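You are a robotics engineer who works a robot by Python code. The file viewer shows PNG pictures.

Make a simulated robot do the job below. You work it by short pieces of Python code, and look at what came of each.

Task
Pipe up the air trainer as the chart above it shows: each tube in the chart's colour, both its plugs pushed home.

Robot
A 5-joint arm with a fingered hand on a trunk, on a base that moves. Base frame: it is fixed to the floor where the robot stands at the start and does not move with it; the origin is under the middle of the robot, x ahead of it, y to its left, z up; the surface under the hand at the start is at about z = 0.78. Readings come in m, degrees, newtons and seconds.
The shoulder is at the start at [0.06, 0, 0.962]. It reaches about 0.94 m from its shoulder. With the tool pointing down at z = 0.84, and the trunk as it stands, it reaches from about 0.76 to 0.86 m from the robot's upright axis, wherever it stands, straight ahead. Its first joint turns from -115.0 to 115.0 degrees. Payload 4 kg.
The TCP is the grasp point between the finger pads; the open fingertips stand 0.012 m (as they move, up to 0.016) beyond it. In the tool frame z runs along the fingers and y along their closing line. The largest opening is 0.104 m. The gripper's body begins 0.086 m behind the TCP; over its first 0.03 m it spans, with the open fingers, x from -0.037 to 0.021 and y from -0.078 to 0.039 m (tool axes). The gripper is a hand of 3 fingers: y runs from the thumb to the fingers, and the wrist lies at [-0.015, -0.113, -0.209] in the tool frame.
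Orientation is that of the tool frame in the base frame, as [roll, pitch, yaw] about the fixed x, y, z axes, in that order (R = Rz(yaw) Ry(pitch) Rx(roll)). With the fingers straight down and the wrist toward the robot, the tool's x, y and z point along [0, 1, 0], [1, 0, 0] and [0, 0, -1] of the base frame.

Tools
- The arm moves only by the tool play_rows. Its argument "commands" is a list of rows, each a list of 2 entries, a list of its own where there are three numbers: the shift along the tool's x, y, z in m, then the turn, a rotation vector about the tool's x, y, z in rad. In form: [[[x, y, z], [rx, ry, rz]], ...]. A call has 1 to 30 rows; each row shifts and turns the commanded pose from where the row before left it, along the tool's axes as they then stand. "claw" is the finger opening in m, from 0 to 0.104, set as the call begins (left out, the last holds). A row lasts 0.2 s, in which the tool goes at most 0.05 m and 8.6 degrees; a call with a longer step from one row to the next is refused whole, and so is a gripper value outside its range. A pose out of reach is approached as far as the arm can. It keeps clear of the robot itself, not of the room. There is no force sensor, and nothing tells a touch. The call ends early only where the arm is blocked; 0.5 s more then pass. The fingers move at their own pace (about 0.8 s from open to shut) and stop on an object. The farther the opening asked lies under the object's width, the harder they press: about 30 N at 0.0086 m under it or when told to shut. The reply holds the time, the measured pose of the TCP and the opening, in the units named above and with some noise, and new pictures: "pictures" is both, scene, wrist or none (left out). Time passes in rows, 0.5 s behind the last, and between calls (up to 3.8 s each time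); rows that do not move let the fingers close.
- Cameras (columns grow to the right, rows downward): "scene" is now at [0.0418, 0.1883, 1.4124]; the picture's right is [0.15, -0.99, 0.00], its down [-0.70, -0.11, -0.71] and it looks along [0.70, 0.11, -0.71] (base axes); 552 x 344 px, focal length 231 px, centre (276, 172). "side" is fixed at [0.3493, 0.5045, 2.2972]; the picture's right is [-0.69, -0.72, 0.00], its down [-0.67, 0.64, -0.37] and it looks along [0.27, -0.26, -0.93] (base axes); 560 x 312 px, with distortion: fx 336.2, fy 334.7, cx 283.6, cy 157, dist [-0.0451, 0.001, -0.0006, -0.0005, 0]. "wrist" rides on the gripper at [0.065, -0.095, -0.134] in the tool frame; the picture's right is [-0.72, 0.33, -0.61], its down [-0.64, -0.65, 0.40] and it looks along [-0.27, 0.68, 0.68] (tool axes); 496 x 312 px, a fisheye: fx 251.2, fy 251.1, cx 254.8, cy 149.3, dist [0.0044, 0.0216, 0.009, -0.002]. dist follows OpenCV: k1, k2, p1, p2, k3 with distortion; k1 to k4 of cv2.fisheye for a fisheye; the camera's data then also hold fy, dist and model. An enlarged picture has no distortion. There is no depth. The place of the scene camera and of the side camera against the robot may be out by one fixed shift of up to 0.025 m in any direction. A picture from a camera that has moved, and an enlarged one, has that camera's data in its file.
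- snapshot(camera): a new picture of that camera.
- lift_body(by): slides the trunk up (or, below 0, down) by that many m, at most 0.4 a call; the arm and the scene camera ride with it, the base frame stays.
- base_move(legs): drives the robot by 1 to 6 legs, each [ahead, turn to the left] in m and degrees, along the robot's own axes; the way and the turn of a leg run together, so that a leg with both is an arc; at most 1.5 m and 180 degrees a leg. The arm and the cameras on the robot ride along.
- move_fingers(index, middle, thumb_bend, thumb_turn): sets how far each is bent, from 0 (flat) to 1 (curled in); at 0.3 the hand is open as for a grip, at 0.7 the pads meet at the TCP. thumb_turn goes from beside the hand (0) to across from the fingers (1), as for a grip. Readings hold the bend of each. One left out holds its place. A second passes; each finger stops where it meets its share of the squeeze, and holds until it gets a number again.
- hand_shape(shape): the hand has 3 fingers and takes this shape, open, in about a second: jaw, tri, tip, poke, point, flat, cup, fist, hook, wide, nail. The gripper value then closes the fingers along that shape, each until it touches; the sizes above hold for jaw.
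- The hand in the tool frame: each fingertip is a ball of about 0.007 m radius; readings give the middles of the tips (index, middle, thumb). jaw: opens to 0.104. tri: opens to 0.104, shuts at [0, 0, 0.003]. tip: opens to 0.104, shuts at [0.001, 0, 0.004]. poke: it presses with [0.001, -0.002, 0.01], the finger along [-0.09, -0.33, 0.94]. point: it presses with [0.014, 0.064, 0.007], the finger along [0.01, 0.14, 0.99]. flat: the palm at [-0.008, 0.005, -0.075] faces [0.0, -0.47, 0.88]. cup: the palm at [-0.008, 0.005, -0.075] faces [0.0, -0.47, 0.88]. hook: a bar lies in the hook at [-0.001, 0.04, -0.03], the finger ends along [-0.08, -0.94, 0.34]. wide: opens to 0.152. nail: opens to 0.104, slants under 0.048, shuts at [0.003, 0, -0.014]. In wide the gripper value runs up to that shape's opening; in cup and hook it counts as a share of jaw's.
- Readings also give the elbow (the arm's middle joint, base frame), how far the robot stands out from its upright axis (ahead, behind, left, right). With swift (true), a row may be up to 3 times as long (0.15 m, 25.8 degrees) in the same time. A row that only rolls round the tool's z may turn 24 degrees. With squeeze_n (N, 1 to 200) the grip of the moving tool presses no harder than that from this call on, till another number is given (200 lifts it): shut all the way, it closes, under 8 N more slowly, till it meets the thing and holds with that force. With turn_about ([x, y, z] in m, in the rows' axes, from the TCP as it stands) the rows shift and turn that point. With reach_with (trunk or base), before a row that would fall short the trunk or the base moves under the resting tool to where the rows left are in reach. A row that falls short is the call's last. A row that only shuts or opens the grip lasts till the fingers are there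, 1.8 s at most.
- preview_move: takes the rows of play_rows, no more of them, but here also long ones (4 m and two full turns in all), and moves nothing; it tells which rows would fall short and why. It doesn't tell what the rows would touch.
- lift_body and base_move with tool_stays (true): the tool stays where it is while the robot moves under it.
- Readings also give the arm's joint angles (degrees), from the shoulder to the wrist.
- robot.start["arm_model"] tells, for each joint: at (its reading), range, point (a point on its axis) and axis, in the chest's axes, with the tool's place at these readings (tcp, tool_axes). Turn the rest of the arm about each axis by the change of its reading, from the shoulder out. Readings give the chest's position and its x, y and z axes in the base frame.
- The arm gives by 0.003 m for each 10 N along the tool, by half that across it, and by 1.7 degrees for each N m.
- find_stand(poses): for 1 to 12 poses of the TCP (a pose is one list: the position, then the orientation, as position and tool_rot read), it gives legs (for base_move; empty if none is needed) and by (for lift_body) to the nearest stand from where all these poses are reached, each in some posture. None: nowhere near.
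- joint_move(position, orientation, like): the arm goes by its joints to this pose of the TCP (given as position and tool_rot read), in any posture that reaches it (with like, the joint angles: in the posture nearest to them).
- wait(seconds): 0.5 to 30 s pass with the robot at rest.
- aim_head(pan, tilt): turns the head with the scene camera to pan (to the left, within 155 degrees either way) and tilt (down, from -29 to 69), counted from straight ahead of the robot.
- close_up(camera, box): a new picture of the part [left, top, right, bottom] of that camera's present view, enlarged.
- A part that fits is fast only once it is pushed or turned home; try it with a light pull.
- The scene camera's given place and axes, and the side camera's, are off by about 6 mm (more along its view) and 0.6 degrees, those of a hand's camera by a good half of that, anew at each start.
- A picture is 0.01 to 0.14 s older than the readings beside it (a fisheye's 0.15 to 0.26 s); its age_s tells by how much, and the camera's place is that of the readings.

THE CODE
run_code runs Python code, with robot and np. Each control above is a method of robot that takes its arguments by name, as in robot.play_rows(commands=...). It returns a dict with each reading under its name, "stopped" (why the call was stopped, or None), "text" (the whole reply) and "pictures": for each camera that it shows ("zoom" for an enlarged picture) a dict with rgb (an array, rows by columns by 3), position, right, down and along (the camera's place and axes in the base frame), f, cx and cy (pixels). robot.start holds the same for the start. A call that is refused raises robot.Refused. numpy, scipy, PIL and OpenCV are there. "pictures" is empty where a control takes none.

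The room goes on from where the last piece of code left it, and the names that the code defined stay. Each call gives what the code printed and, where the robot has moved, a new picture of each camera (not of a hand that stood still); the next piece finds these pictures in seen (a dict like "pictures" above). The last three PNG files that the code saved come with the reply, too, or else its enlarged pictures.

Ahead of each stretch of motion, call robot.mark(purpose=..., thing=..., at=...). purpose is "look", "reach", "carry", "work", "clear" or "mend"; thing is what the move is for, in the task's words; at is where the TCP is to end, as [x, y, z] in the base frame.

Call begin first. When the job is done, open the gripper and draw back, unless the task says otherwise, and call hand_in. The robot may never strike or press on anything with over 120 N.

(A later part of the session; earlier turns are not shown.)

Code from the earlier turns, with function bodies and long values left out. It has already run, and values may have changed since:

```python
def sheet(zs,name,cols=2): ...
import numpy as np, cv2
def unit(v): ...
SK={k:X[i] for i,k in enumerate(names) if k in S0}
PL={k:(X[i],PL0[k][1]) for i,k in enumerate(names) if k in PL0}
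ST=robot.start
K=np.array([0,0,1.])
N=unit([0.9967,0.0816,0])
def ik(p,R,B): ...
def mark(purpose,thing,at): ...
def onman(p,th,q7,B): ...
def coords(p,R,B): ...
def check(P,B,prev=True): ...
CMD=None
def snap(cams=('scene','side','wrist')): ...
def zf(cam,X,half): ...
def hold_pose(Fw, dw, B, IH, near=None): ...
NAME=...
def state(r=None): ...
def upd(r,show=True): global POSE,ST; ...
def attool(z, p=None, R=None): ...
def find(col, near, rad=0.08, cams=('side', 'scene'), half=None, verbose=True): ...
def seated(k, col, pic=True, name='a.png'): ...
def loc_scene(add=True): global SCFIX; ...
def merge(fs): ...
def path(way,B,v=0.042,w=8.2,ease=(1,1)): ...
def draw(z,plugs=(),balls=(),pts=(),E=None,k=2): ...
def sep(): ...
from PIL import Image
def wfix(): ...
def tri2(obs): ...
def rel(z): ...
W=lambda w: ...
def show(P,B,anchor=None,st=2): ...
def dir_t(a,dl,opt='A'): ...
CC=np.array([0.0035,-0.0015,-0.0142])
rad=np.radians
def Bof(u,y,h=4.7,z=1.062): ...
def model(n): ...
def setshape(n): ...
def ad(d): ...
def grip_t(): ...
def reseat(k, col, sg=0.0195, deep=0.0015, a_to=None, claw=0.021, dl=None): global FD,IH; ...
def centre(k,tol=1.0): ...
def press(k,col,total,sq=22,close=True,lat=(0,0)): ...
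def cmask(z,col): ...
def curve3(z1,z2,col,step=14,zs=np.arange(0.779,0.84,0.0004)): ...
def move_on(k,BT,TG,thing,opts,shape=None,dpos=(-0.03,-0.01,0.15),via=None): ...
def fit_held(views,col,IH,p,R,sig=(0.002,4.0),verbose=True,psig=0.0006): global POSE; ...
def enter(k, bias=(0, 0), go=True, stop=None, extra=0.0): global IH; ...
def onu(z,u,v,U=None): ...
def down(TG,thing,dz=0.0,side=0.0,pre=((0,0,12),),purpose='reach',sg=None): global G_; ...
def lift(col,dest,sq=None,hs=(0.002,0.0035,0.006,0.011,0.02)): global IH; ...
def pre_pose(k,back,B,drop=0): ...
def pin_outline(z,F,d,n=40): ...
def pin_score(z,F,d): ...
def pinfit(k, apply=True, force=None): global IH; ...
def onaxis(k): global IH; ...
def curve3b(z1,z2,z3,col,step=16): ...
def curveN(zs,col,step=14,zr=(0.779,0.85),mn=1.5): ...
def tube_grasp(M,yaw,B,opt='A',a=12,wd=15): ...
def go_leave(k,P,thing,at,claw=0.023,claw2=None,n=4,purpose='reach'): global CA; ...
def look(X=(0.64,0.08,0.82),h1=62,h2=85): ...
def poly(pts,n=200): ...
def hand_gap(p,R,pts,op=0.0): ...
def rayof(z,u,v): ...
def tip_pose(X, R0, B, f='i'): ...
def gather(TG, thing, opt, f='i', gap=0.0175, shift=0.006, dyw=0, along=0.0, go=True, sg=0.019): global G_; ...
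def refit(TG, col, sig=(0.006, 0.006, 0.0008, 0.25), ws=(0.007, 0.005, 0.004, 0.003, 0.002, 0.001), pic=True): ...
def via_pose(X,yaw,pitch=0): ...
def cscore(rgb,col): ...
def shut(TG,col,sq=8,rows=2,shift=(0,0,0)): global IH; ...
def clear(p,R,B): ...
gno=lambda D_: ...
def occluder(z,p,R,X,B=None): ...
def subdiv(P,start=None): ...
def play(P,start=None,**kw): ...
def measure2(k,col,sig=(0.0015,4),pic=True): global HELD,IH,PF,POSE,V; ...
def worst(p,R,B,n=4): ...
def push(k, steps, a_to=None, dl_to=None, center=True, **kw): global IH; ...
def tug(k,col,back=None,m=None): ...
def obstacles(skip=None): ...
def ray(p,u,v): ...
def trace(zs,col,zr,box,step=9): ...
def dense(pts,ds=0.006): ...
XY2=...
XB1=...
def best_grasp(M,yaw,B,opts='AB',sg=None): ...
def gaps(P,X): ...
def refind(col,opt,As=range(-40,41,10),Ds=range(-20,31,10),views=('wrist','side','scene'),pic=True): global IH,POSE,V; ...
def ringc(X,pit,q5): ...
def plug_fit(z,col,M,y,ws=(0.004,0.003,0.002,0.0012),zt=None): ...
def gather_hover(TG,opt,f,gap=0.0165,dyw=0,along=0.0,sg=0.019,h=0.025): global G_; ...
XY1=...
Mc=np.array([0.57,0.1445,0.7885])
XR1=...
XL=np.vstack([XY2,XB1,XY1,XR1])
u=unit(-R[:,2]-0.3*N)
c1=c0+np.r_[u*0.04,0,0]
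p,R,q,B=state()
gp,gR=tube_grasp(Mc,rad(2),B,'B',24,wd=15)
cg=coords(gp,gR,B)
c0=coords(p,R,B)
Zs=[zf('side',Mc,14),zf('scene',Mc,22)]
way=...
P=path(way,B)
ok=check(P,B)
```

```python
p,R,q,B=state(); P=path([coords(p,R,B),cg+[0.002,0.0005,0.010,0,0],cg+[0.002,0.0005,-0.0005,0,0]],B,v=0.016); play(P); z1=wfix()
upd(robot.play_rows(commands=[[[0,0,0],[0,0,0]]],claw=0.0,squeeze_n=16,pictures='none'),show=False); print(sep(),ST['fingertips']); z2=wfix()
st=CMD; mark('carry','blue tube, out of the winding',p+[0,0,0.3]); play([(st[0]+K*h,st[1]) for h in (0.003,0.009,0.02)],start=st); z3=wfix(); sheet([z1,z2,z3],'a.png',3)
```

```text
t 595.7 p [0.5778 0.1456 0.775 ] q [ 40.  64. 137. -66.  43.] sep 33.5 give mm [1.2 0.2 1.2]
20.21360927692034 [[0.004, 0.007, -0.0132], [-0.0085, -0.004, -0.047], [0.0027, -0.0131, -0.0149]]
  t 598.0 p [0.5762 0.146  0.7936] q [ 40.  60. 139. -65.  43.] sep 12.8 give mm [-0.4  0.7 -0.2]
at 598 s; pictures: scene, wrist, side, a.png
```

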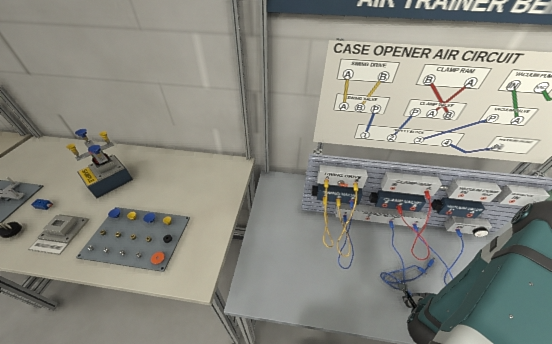

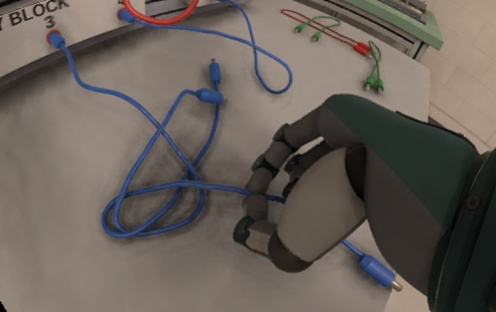

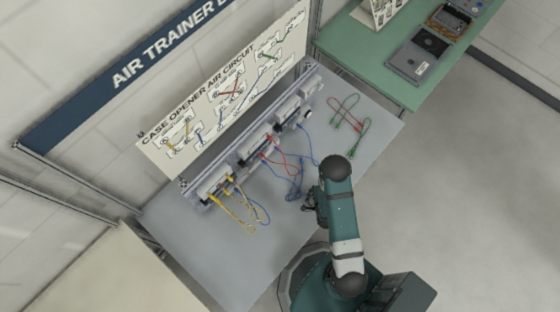

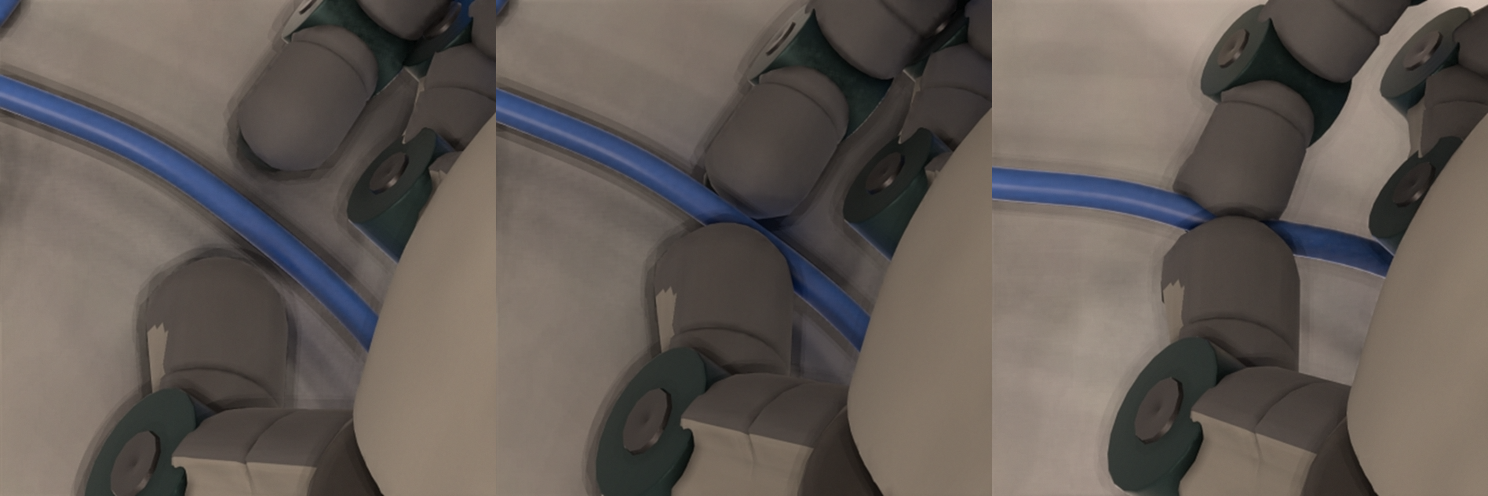

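```python
p,R,q,B=state(); c0=coords(p,R,B)
way=[c0,W([0.565,0.14,0.86,146,43]),W([0.55,0.125,0.95,160,43])]
P=path(way,B,v=0.03); ok=check(P,B); print(gaps(P,XL))
if ok:
    play(P); z=wfix(); look((0.62,0.17,0.85),50,80); Image.fromarray(z['rgb']).save('d.png') if False else None
```

```text
rows 7 min table 0.034 panel 0.200 far 0.000 qmin [ 40.  18. 140. -60.  43.] qmax [ 45.  56. 144.   2.  43.]
every row is in reach
[88, 85, 88, 99, 115, 130, 137]
  t 601.0 p [0.5527 0.1253 0.9501] q [ 44.  18. 140.   2.  43.] sep 12.5 give mm [2.7 0.1 0.1]
at 602 s; pictures: scene, wrist, side, a.png, b.png, c.png
```

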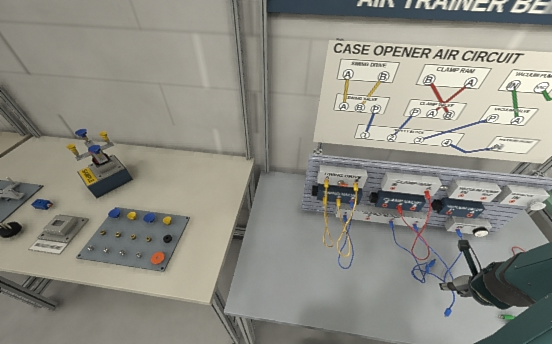

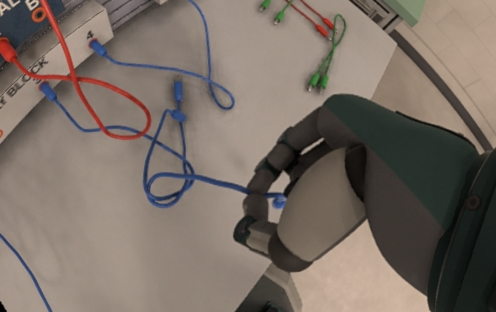

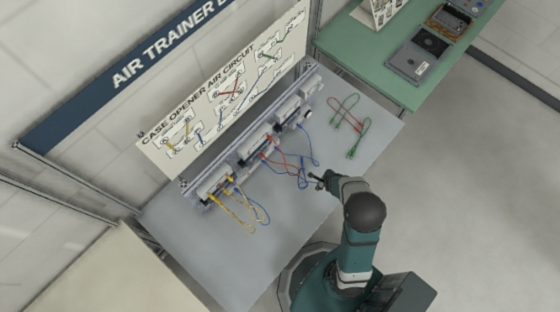

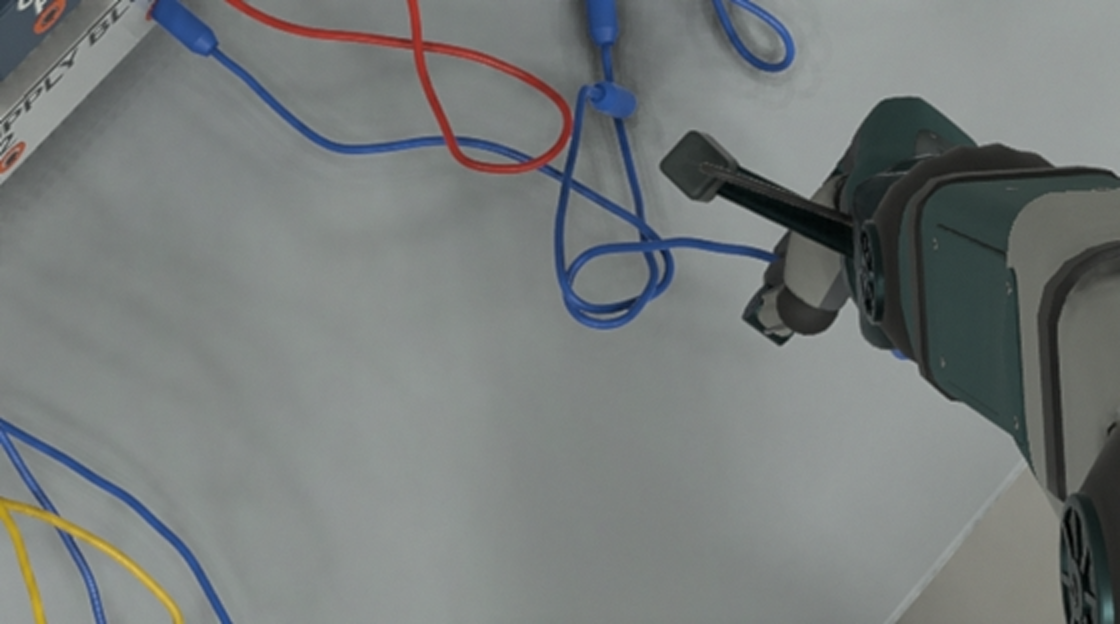

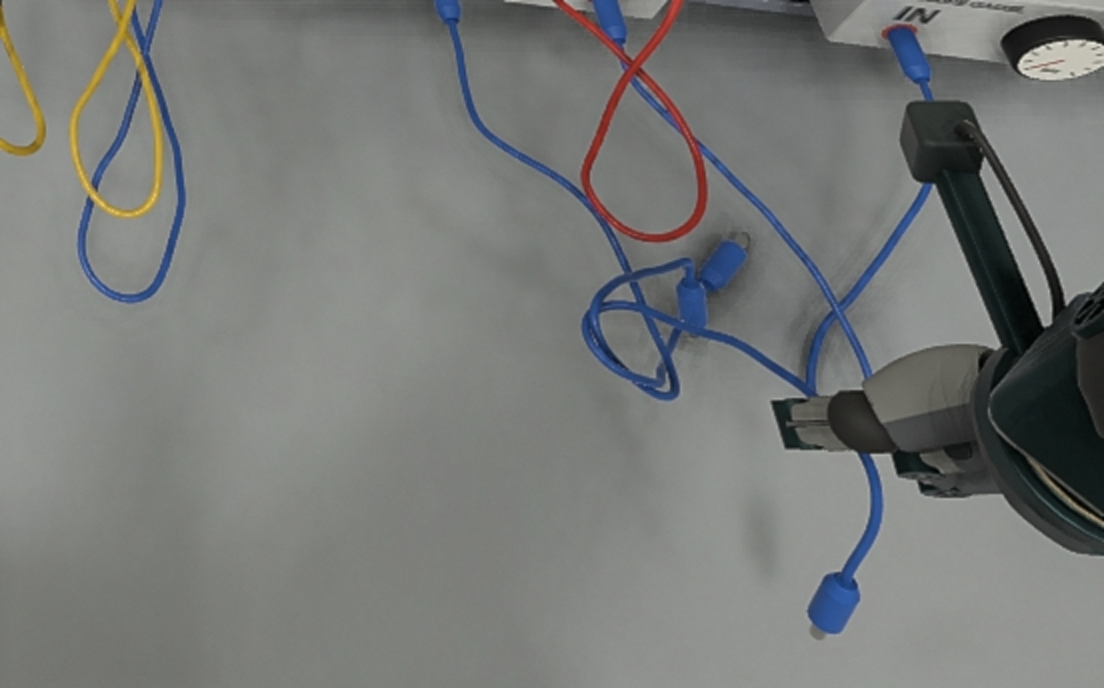

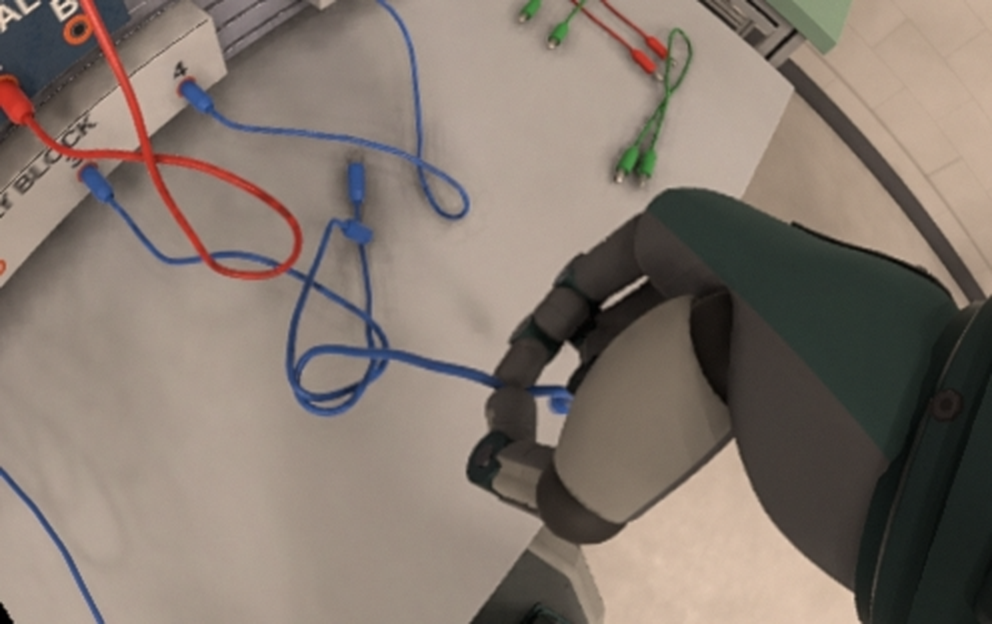

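```python
p,R,q,B=state(); c0=coords(p,R,B)
way=[c0,W([0.555,0.11,1.04,168,43]),W([0.565,0.10,1.12,172,43])]
P=path(way,B,v=0.035); ok=check(P,B); print(gaps(P,XL))
if ok:
    play(P); look((0.61,0.14,0.93),50,100)
```

```text
rows 7 min table 0.179 panel 0.216 far 0.000 qmin [ 45.   5. 118.   7.  43.] qmax [ 46.  16. 138.  49.  43.]
every row is in reach
[144, 160, 173, 188, 203, 215, 220]
  t 605.0 p [0.5624 0.0996 1.1197] q [ 46.   4. 119.  49.  43.] sep 12.5 give mm [-2.6 -0.2 -0.3]
at 606 s; pictures: scene, wrist, side, a.png, b.png, c.png
```

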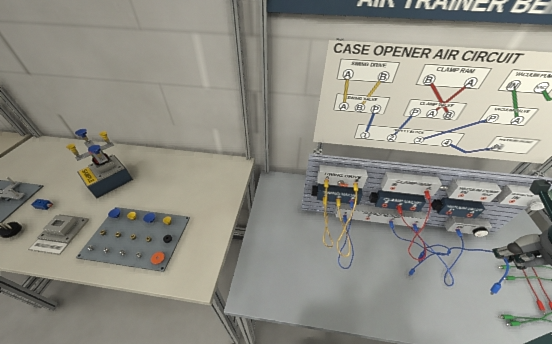

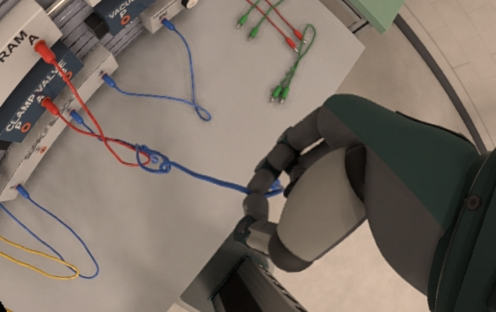

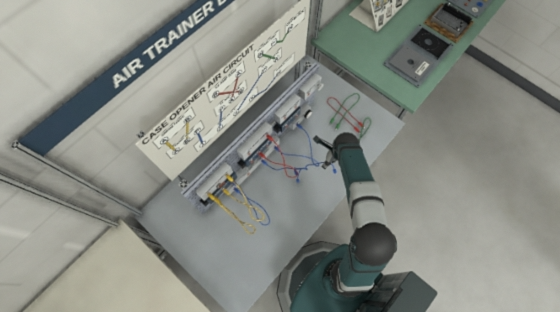

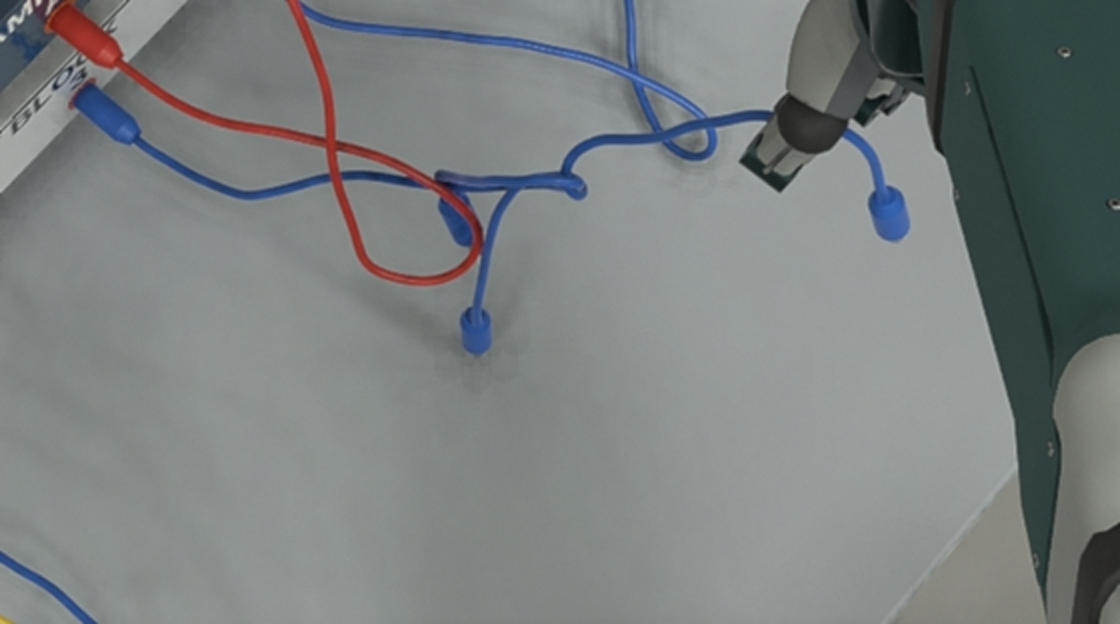

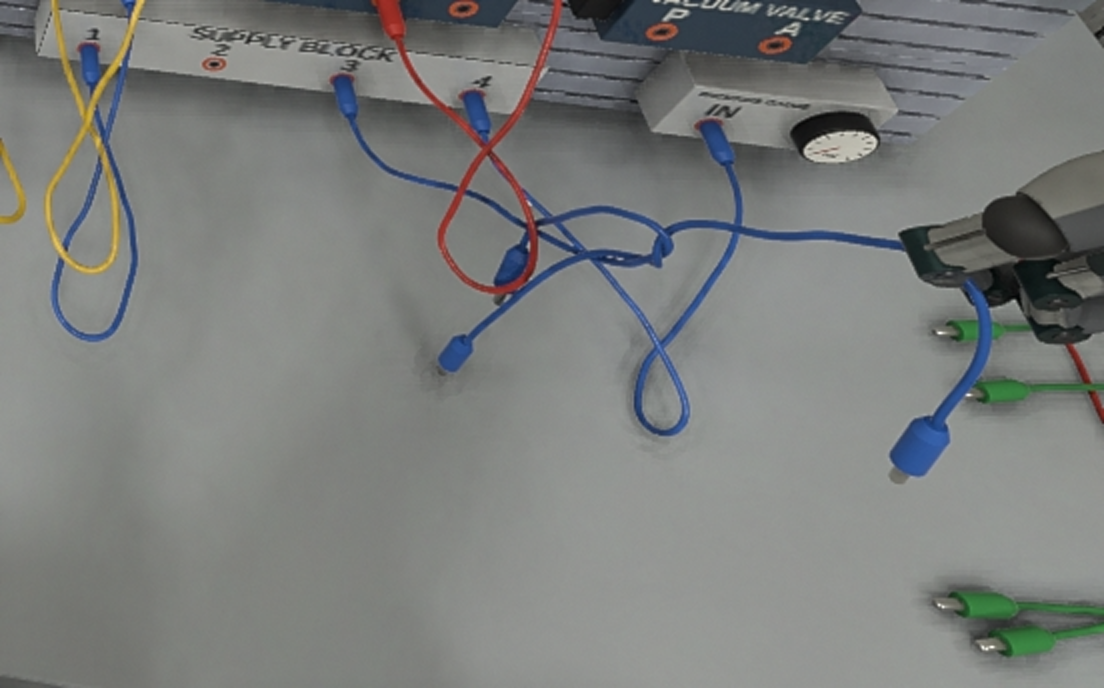

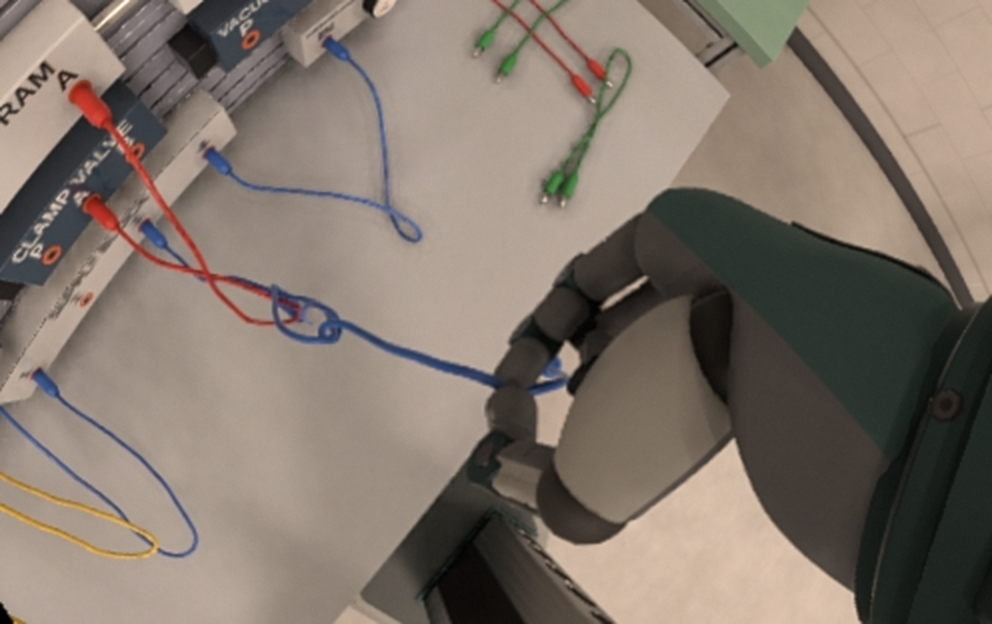

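```python
p,R,q,B=state()
for X in ([0.53,0.08,1.2],[0.52,0.06,1.27],[0.50,0.04,1.30],[0.54,0.05,1.33]):
    print(X,[(pit,np.degrees(ik(np.array(X),onman(np.array(X),rad(pit),rad(43),B),B)[0])[1:4].round(0).tolist()) for pit in (150,165,180,195)])
```

```text
[0.53, 0.08, 1.2] [(150, [-16.0, 129.0, 37.0]), (165, [-7.0, 118.0, 54.0]), (180, [3.0, 106.0, 70.0]), (195, [13.0, 96.0, 86.0])]
[0.52, 0.06, 1.27] [(150, [-17.0, 119.0, 48.0]), (165, [-8.0, 107.0, 65.0]), (180, [3.0, 96.0, 82.0]), (195, [13.0, 85.0, 97.0])]
[0.5, 0.04, 1.3] [(150, [-17.0, 114.0, 53.0]), (165, [-8.0, 102.0, 70.0]), (180, [3.0, 91.0, 87.0]), (195, [13.0, 79.0, 102.0])]
[0.54, 0.05, 1.33] [(150, [-14.0, 106.0, 57.0]), (165, [-4.0, 94.0, 75.0]), (180, [7.0, 81.0, 92.0]), (195, [18.0, 69.0, 109.0])]
at 606 s; pictures: none, as the robot has not moved
```

```python
c0=coords(p,R,B); P=path([c0,W([0.53,0.075,1.215,174,43])],B,v=0.03); ok=check(P,B)
if ok:
    play(P); snap(); X=np.array([0.60,0.12,1.02]); print(sep())
    sheet([draw(zf('side',X,36),k=2),draw(zf('scene',X,80),k=2)],'a.png',1)
```

```text
rows 6 min table 0.339 panel 0.243 far 0.000 qmin [ 47.  -1. 108.  50.  43.] qmax [ 52.   4. 118.  66.  43.]
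every row is in reach
  t 610.0 p [0.5313 0.0755 1.2151] q [ 52.  -1. 108.  67.  43.] sep 12.5 give mm [1.3 0.4 0.1]
12.49239768819421
at 611 s; pictures: scene, wrist, side, a.png
```

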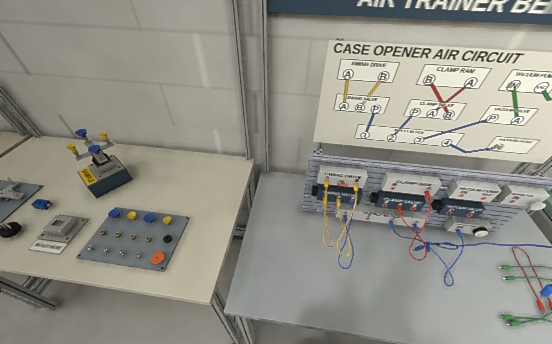

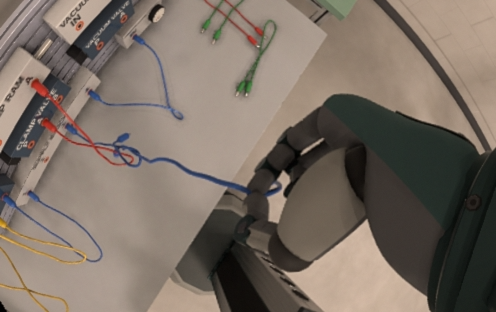

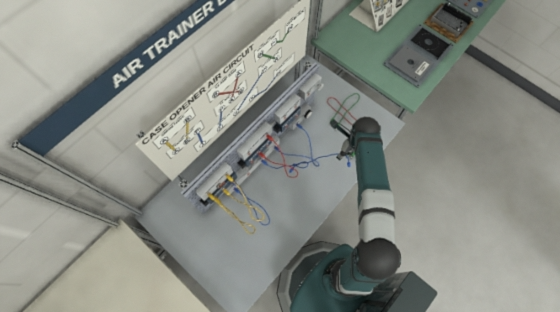

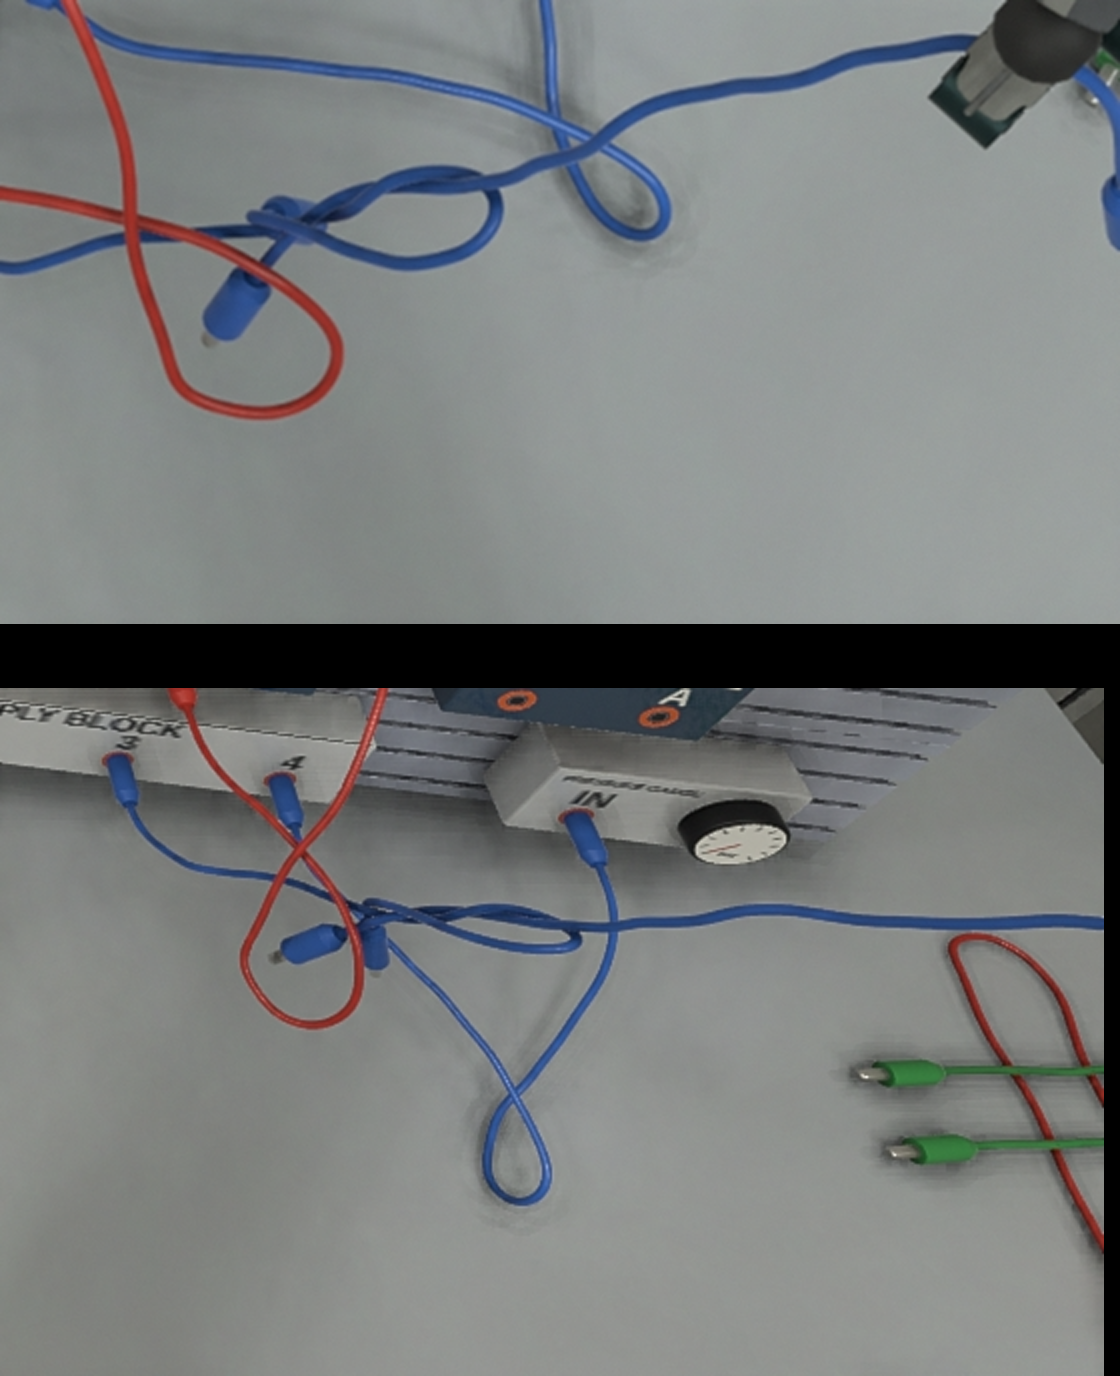

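```python
p,R,q,B=state(); c0=coords(p,R,B); P=path([c0,W([0.505,0.07,1.33,176,43])],B,v=0.02); ok=check(P,B)
if ok:
    play(P); snap(); X=np.array([0.60,0.12,1.0]); print(sep())
    sheet([draw(zf('side',X,50),k=2),draw(zf('scene',np.array([0.64,0.13,0.9]),90),k=2)],'a.png',1)
```

```text
rows 8 min table 0.432 panel 0.322 far 0.000 qmin [52. -3. 92. 68. 43.] qmax [ 56.  -1. 107.  87.  43.]
every row is in reach
  t 612.9 p [0.5048 0.0689 1.3293] q [56. -3. 92. 87. 43.] sep 12.5 give mm [-0.3 -1.1 -0.7]
12.49239768819421
at 613 s; pictures: scene, wrist, side, a.png
```

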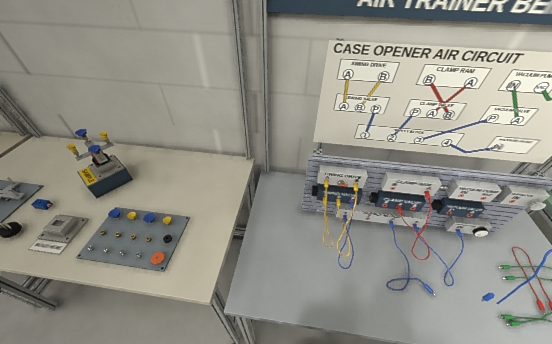

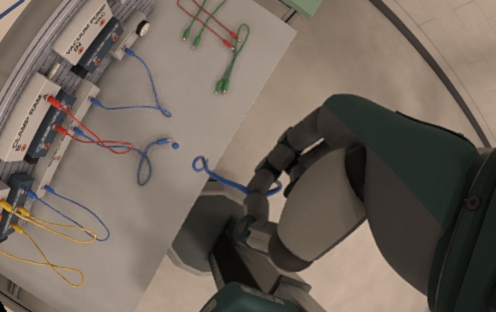

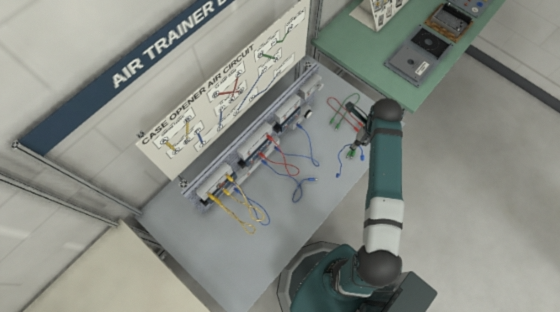

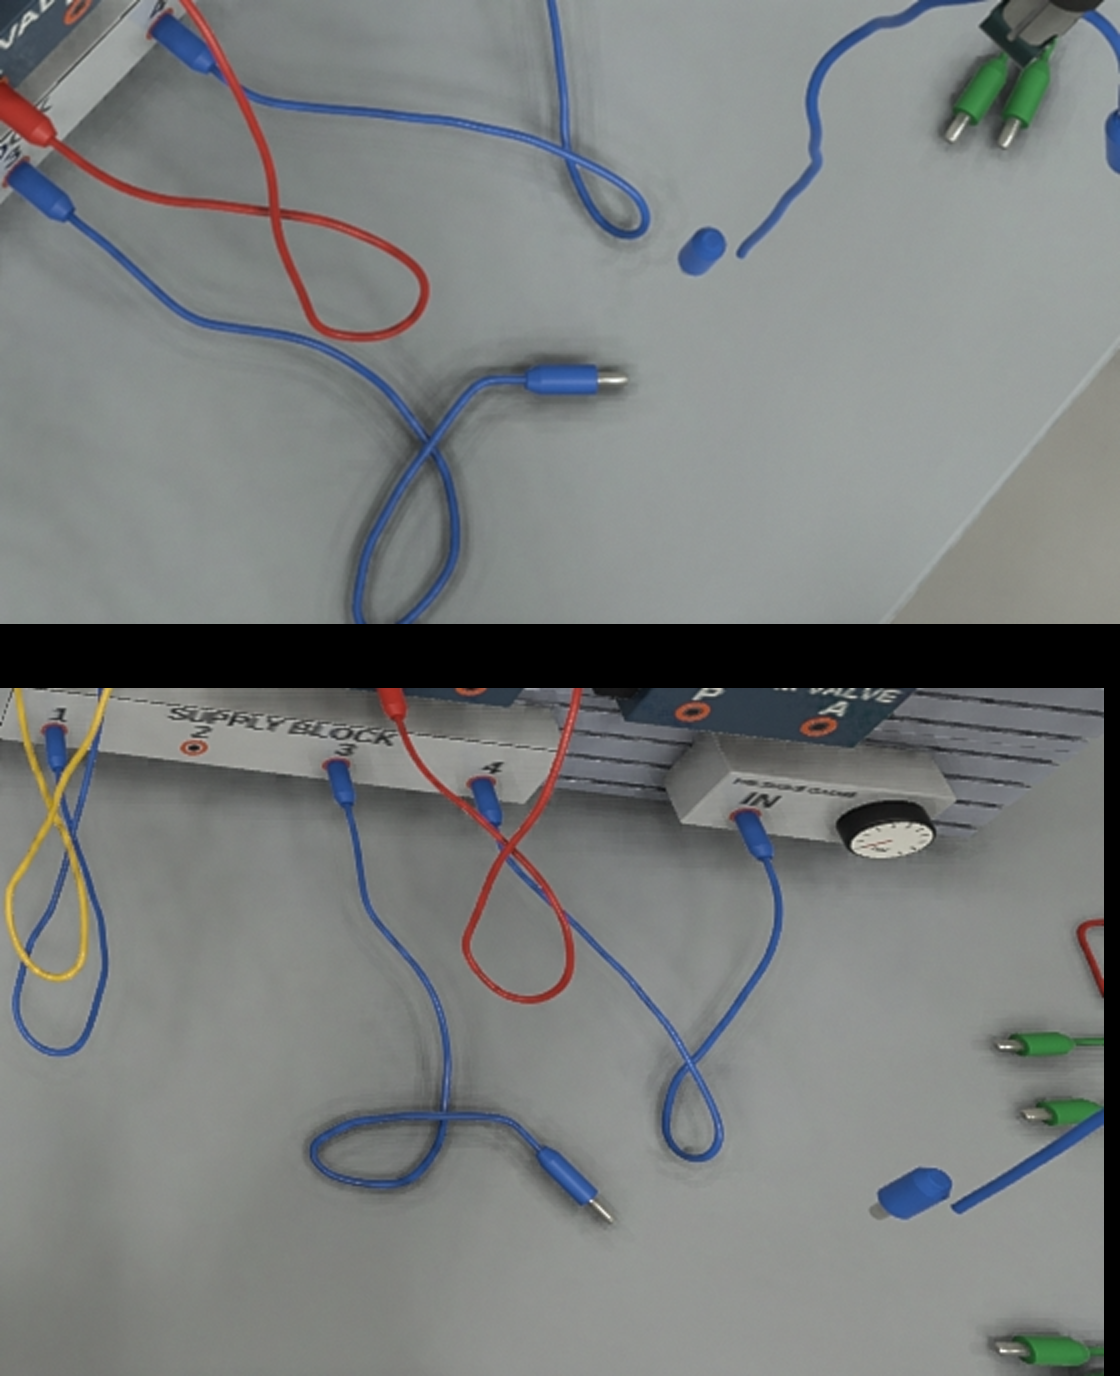

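```python
p,R,q,B=state(); G=p+R@CC; out=[]
for i in range(3):
    r=upd(robot.wait(seconds=0.5),show=False); snap(); out.append(draw(zf('side',G-K*0.2,50),k=1)); 
zs=zf('side',G-K*0.2,50); zw=attool(zf('wrist',G-K*0.2,110)); sheet(out+[draw(zs,k=1)],'a.png',2); Image.fromarray(draw(zw,k=2)['rgb']).save('b.png'); print(G,R.round(2))
fs=find('B',np.array([0.6,0.07,0.788]),0.06); PL['B2b']=merge(fs); seated('S3','B',pic=False); seated('CVA','R',pic=False); seated('CRA','R',pic=False)
```

```text
[0.5067 0.0618 1.3424] [[ 1.   -0.03  0.08]
 [-0.07 -0.83  0.55]
 [ 0.05 -0.56 -0.83]]
  found B side [0.5969 0.0146 0.788 ] yaw 101.0 good edges 34
  found B side [0.619  0.0791 0.788 ] yaw -133.9 good edges 101
  found B scene [0.6194 0.0785 0.788 ] yaw -135.5 good edges 104
  seated S3 [('side', [0.5, -0.2], 80), ('scene', [0.1, -0.2], 74)]
  seated CVA [('side', [-0.5, -0.2], 80), ('scene', [-0.4, -0.3], 76)]
  seated CRA [('side', [-0.7, 1.0], 62), ('scene', [-0.6, 0.9], 49)]
at 627 s; pictures: scene, wrist, side, a.png, b.png
```

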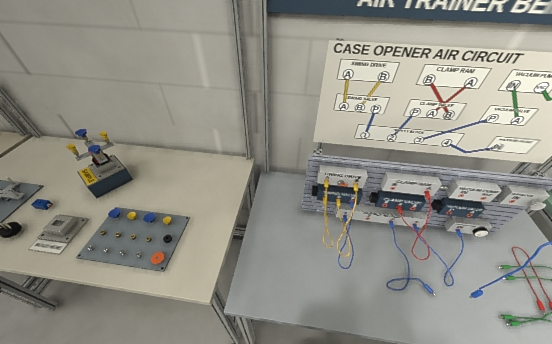

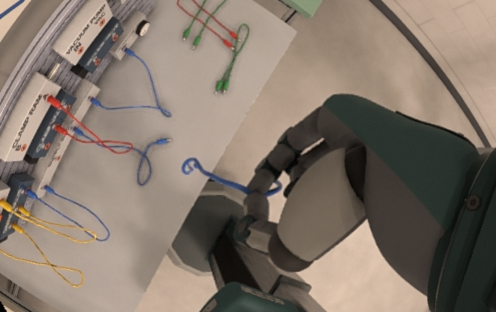

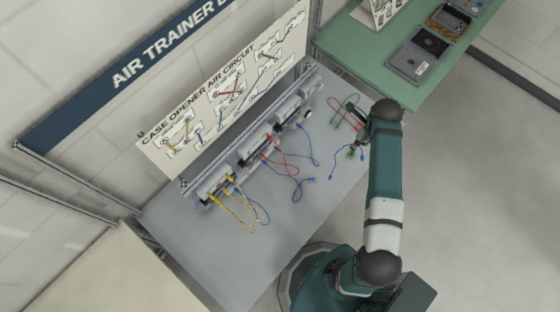

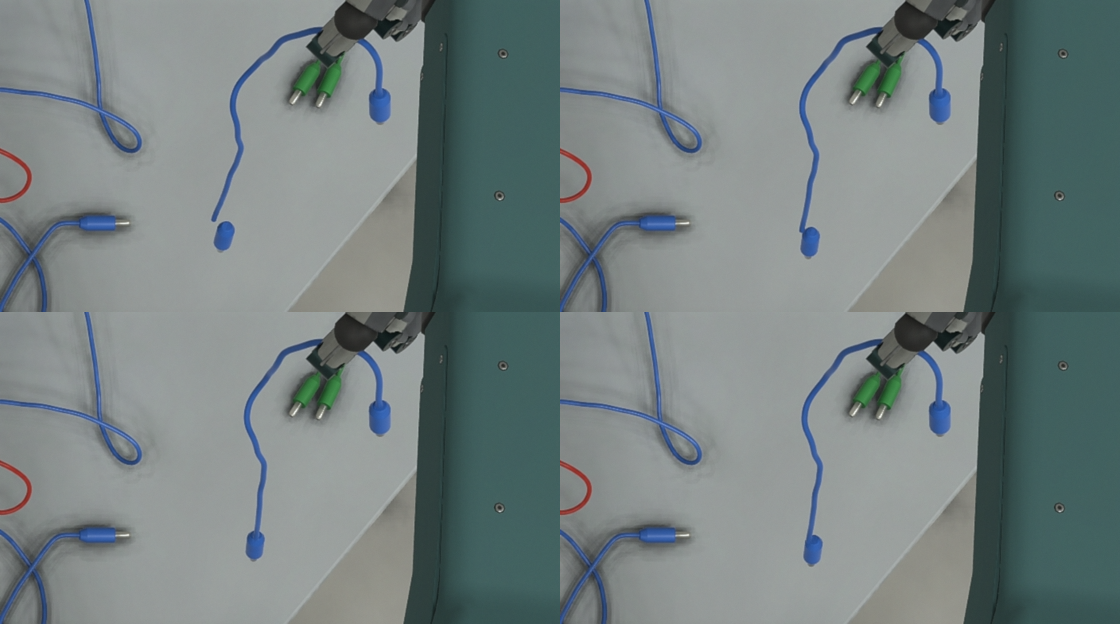

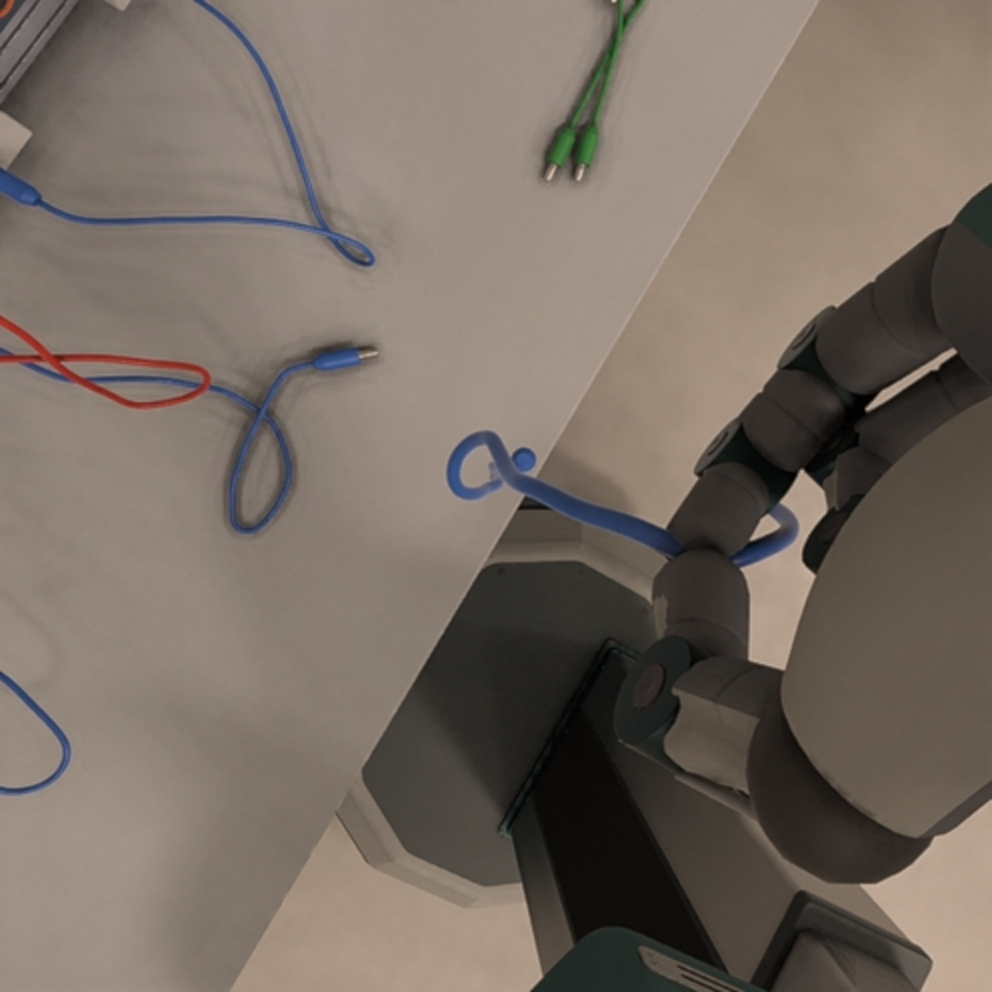

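```python
X1=tri2([(zs,253,237),(zw,256,232)]); print(X1,(X1[0]-G).round(3))
XB2=dense([SK['S3']-N*0.03,(0.745,0.19,0.81),(0.70,0.16,0.80),(0.63,0.155,0.785),(0.585,0.175,0.785),(0.59,0.235,0.785),(0.62,0.22,0.785),(0.635,0.16,0.795),(0.645,0.11,0.79),(0.63,0.09,0.788)])
way=[coords(p,R,B),ringc([0.55,0.19,1.30],178,-10),ringc([0.62,0.275,1.24],174,-70),ringc([0.73,0.27,1.195],168,-105),ringc([0.775,0.262,1.17],166,-112)]
P=path(way,B,v=0.028,w=7); ok=check(P,B); show(P,B,st=4) if False else None
for p_,R_ in P[::3]+[P[-1]]: print((p_+R_@CC).round(3),np.degrees(ik(p_,R_,B)[0]).round(0),'short leg heading %.0f'%np.degrees(np.arctan2(-R_[1,0],-R_[0,0])),'pitch %.0f'%np.degrees(np.arcsin(-R_[2,0])))
for X,pit in (([0.585,0.335,1.0],170),([0.53,0.30,0.885],172),([0.48,0.285,0.815],175)):
    c=ringc(X,pit,-105); R_=onman(c[:3],c[3],c[4],B); print(X,np.degrees(ik(c[:3],R_,B)[0]).round(0),np.round(clear(c[:3],R_,B)[:2],3),'short leg heading %.0f'%np.degrees(np.arctan2(-R_[1,0],-R_[0,0])),'pitch %.0f'%np.degrees(np.arcsin(-R_[2,0])))
```

```text
(array([0.4979, 0.0684, 1.0042]), [array([-3.1, -0.5]), array([2.1, 0. ])]) [-0.009  0.007 -0.338]
rows 32 min table 0.361 panel 0.076 far 0.000 qmin [   9.   -5.   92.   53. -112.] qmax [ 55.  19. 106.  87.  41.]
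every row is in reach
[0.508 0.068 1.341] [55. -3. 92. 87. 41.] short leg heading 179 pitch -3
[0.518 0.107 1.33 ] [49. -4. 96. 86. 26.] short leg heading -161 pitch -1
[0.53  0.143 1.319] [43. -5. 98. 85. 12.] short leg heading -141 pitch -0
[0.543 0.174 1.307] [ 36.  -5. 100.  83.  -2.] short leg heading -120 pitch 0
[0.556 0.202 1.294] [ 30.  -5. 101.  81. -16.] short leg heading -99 pitch 1
[0.569 0.23  1.281] [ 23.  -4. 103.  78. -31.] short leg heading -79 pitch 1
[0.584 0.255 1.267] [ 17.  -4. 105.  75. -45.] short leg heading -58 pitch 3
[0.605 0.272 1.25 ] [ 13.  -2. 106.  71. -61.] short leg heading -37 pitch 4
[0.641 0.275 1.23 ] [ 10.   2. 105.  66. -79.] short leg heading -17 pitch 7
[0.702 0.272 1.207] [  9.   9. 101.  60. -99.] short leg heading 4 pitch 10
[0.767 0.264 1.175] [   9.   18.   94.   54. -111.] short leg heading 17 pitch 13
[0.775 0.262 1.17 ] [   9.   19.   93.   53. -112.] short leg heading 18 pitch 13
[0.585, 0.335, 1.0] [   0.   11.  139.   20. -105.] [0.192 0.166] short leg heading 19 pitch 10
[0.53, 0.3, 0.885] [   6.   30.  145.   -3. -105.] [0.077 0.212] short leg heading 13 pitch 8
[0.48, 0.285, 0.815] [  10.   46.  146.  -17. -105.] [0.008 0.252] short leg heading 9 pitch 5
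at 631 s; pictures: scene, wrist, side
```

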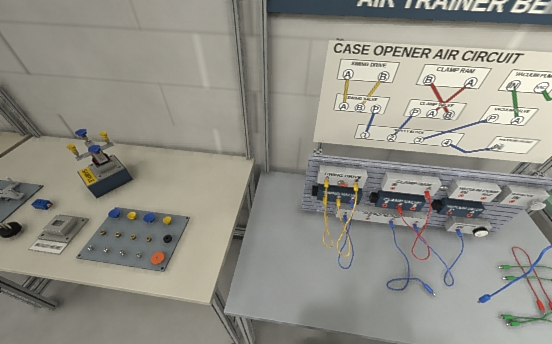

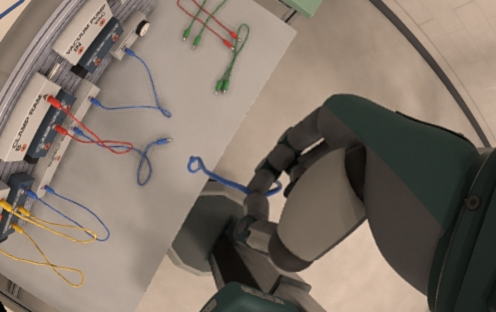

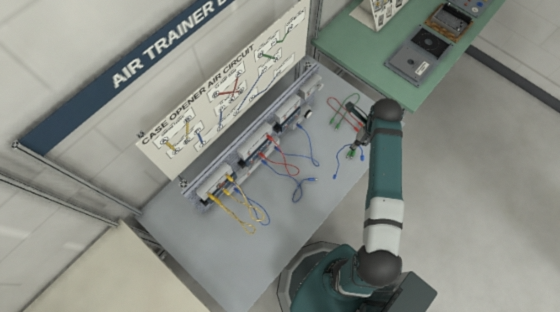

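```python
p,R,q,B=state()
w1=[coords(p,R,B),ringc([0.55,0.19,1.30],178,-5),ringc([0.62,0.272,1.24],174,-60),ringc([0.73,0.268,1.195],168,-85),ringc([0.778,0.26,1.168],166,-90)]
w2=[w1[-1],ringc([0.765,0.265,1.138],166,-90),ringc([0.72,0.283,1.118],166,-88),ringc([0.65,0.31,1.075],168,-86),ringc([0.58,0.335,1.0],171,-85),ringc([0.535,0.335,0.935],175,-85),ringc([0.515,0.30,0.885],177,-87),ringc([0.495,0.285,0.848],177,-88),ringc([0.472,0.287,0.822],179,-88)]
P1=path(w1,B,v=0.027,w=7); P2=path(w2,B,v=0.028,w=7); ok=check(P1,B); ok2=check(P2,B,prev=False); print(gaps(P2,XL))
if ok:
    mark('carry','blue tube, laid before supply socket 2',P2[-1][0]); play(P1); snap(); sheet([draw(zf('side',np.array([0.74,0.27,0.85]),40),k=2),draw(zf('scene',np.array([0.74,0.27,0.88]),70),k=2)],'a.png',1)
```

```text
rows 30 min table 0.362 panel 0.069 far 0.000 qmin [ 10.  -5.  90.  55. -90.] qmax [ 55.  22. 105.  87.  41.]
every row is in reach
rows 20 min table 0.015 panel 0.052 far 0.000 qmin [  1.   9.  92.  -9. -90.] qmax [ 11.  44. 144.  53. -85.]
[122, 102, 93, 92, 93, 95, 97, 96, 96, 94, 81, 73, 65, 63, 58, 59, 62, 68, 78, 84]
  t 641.3 p [0.7845 0.2507 1.1572] q [ 10.  22.  89.  55. -90.] sep 12.6 give mm [ 1.2 -1.2  0.7]
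at 642 s; pictures: scene, wrist, side, a.png
```

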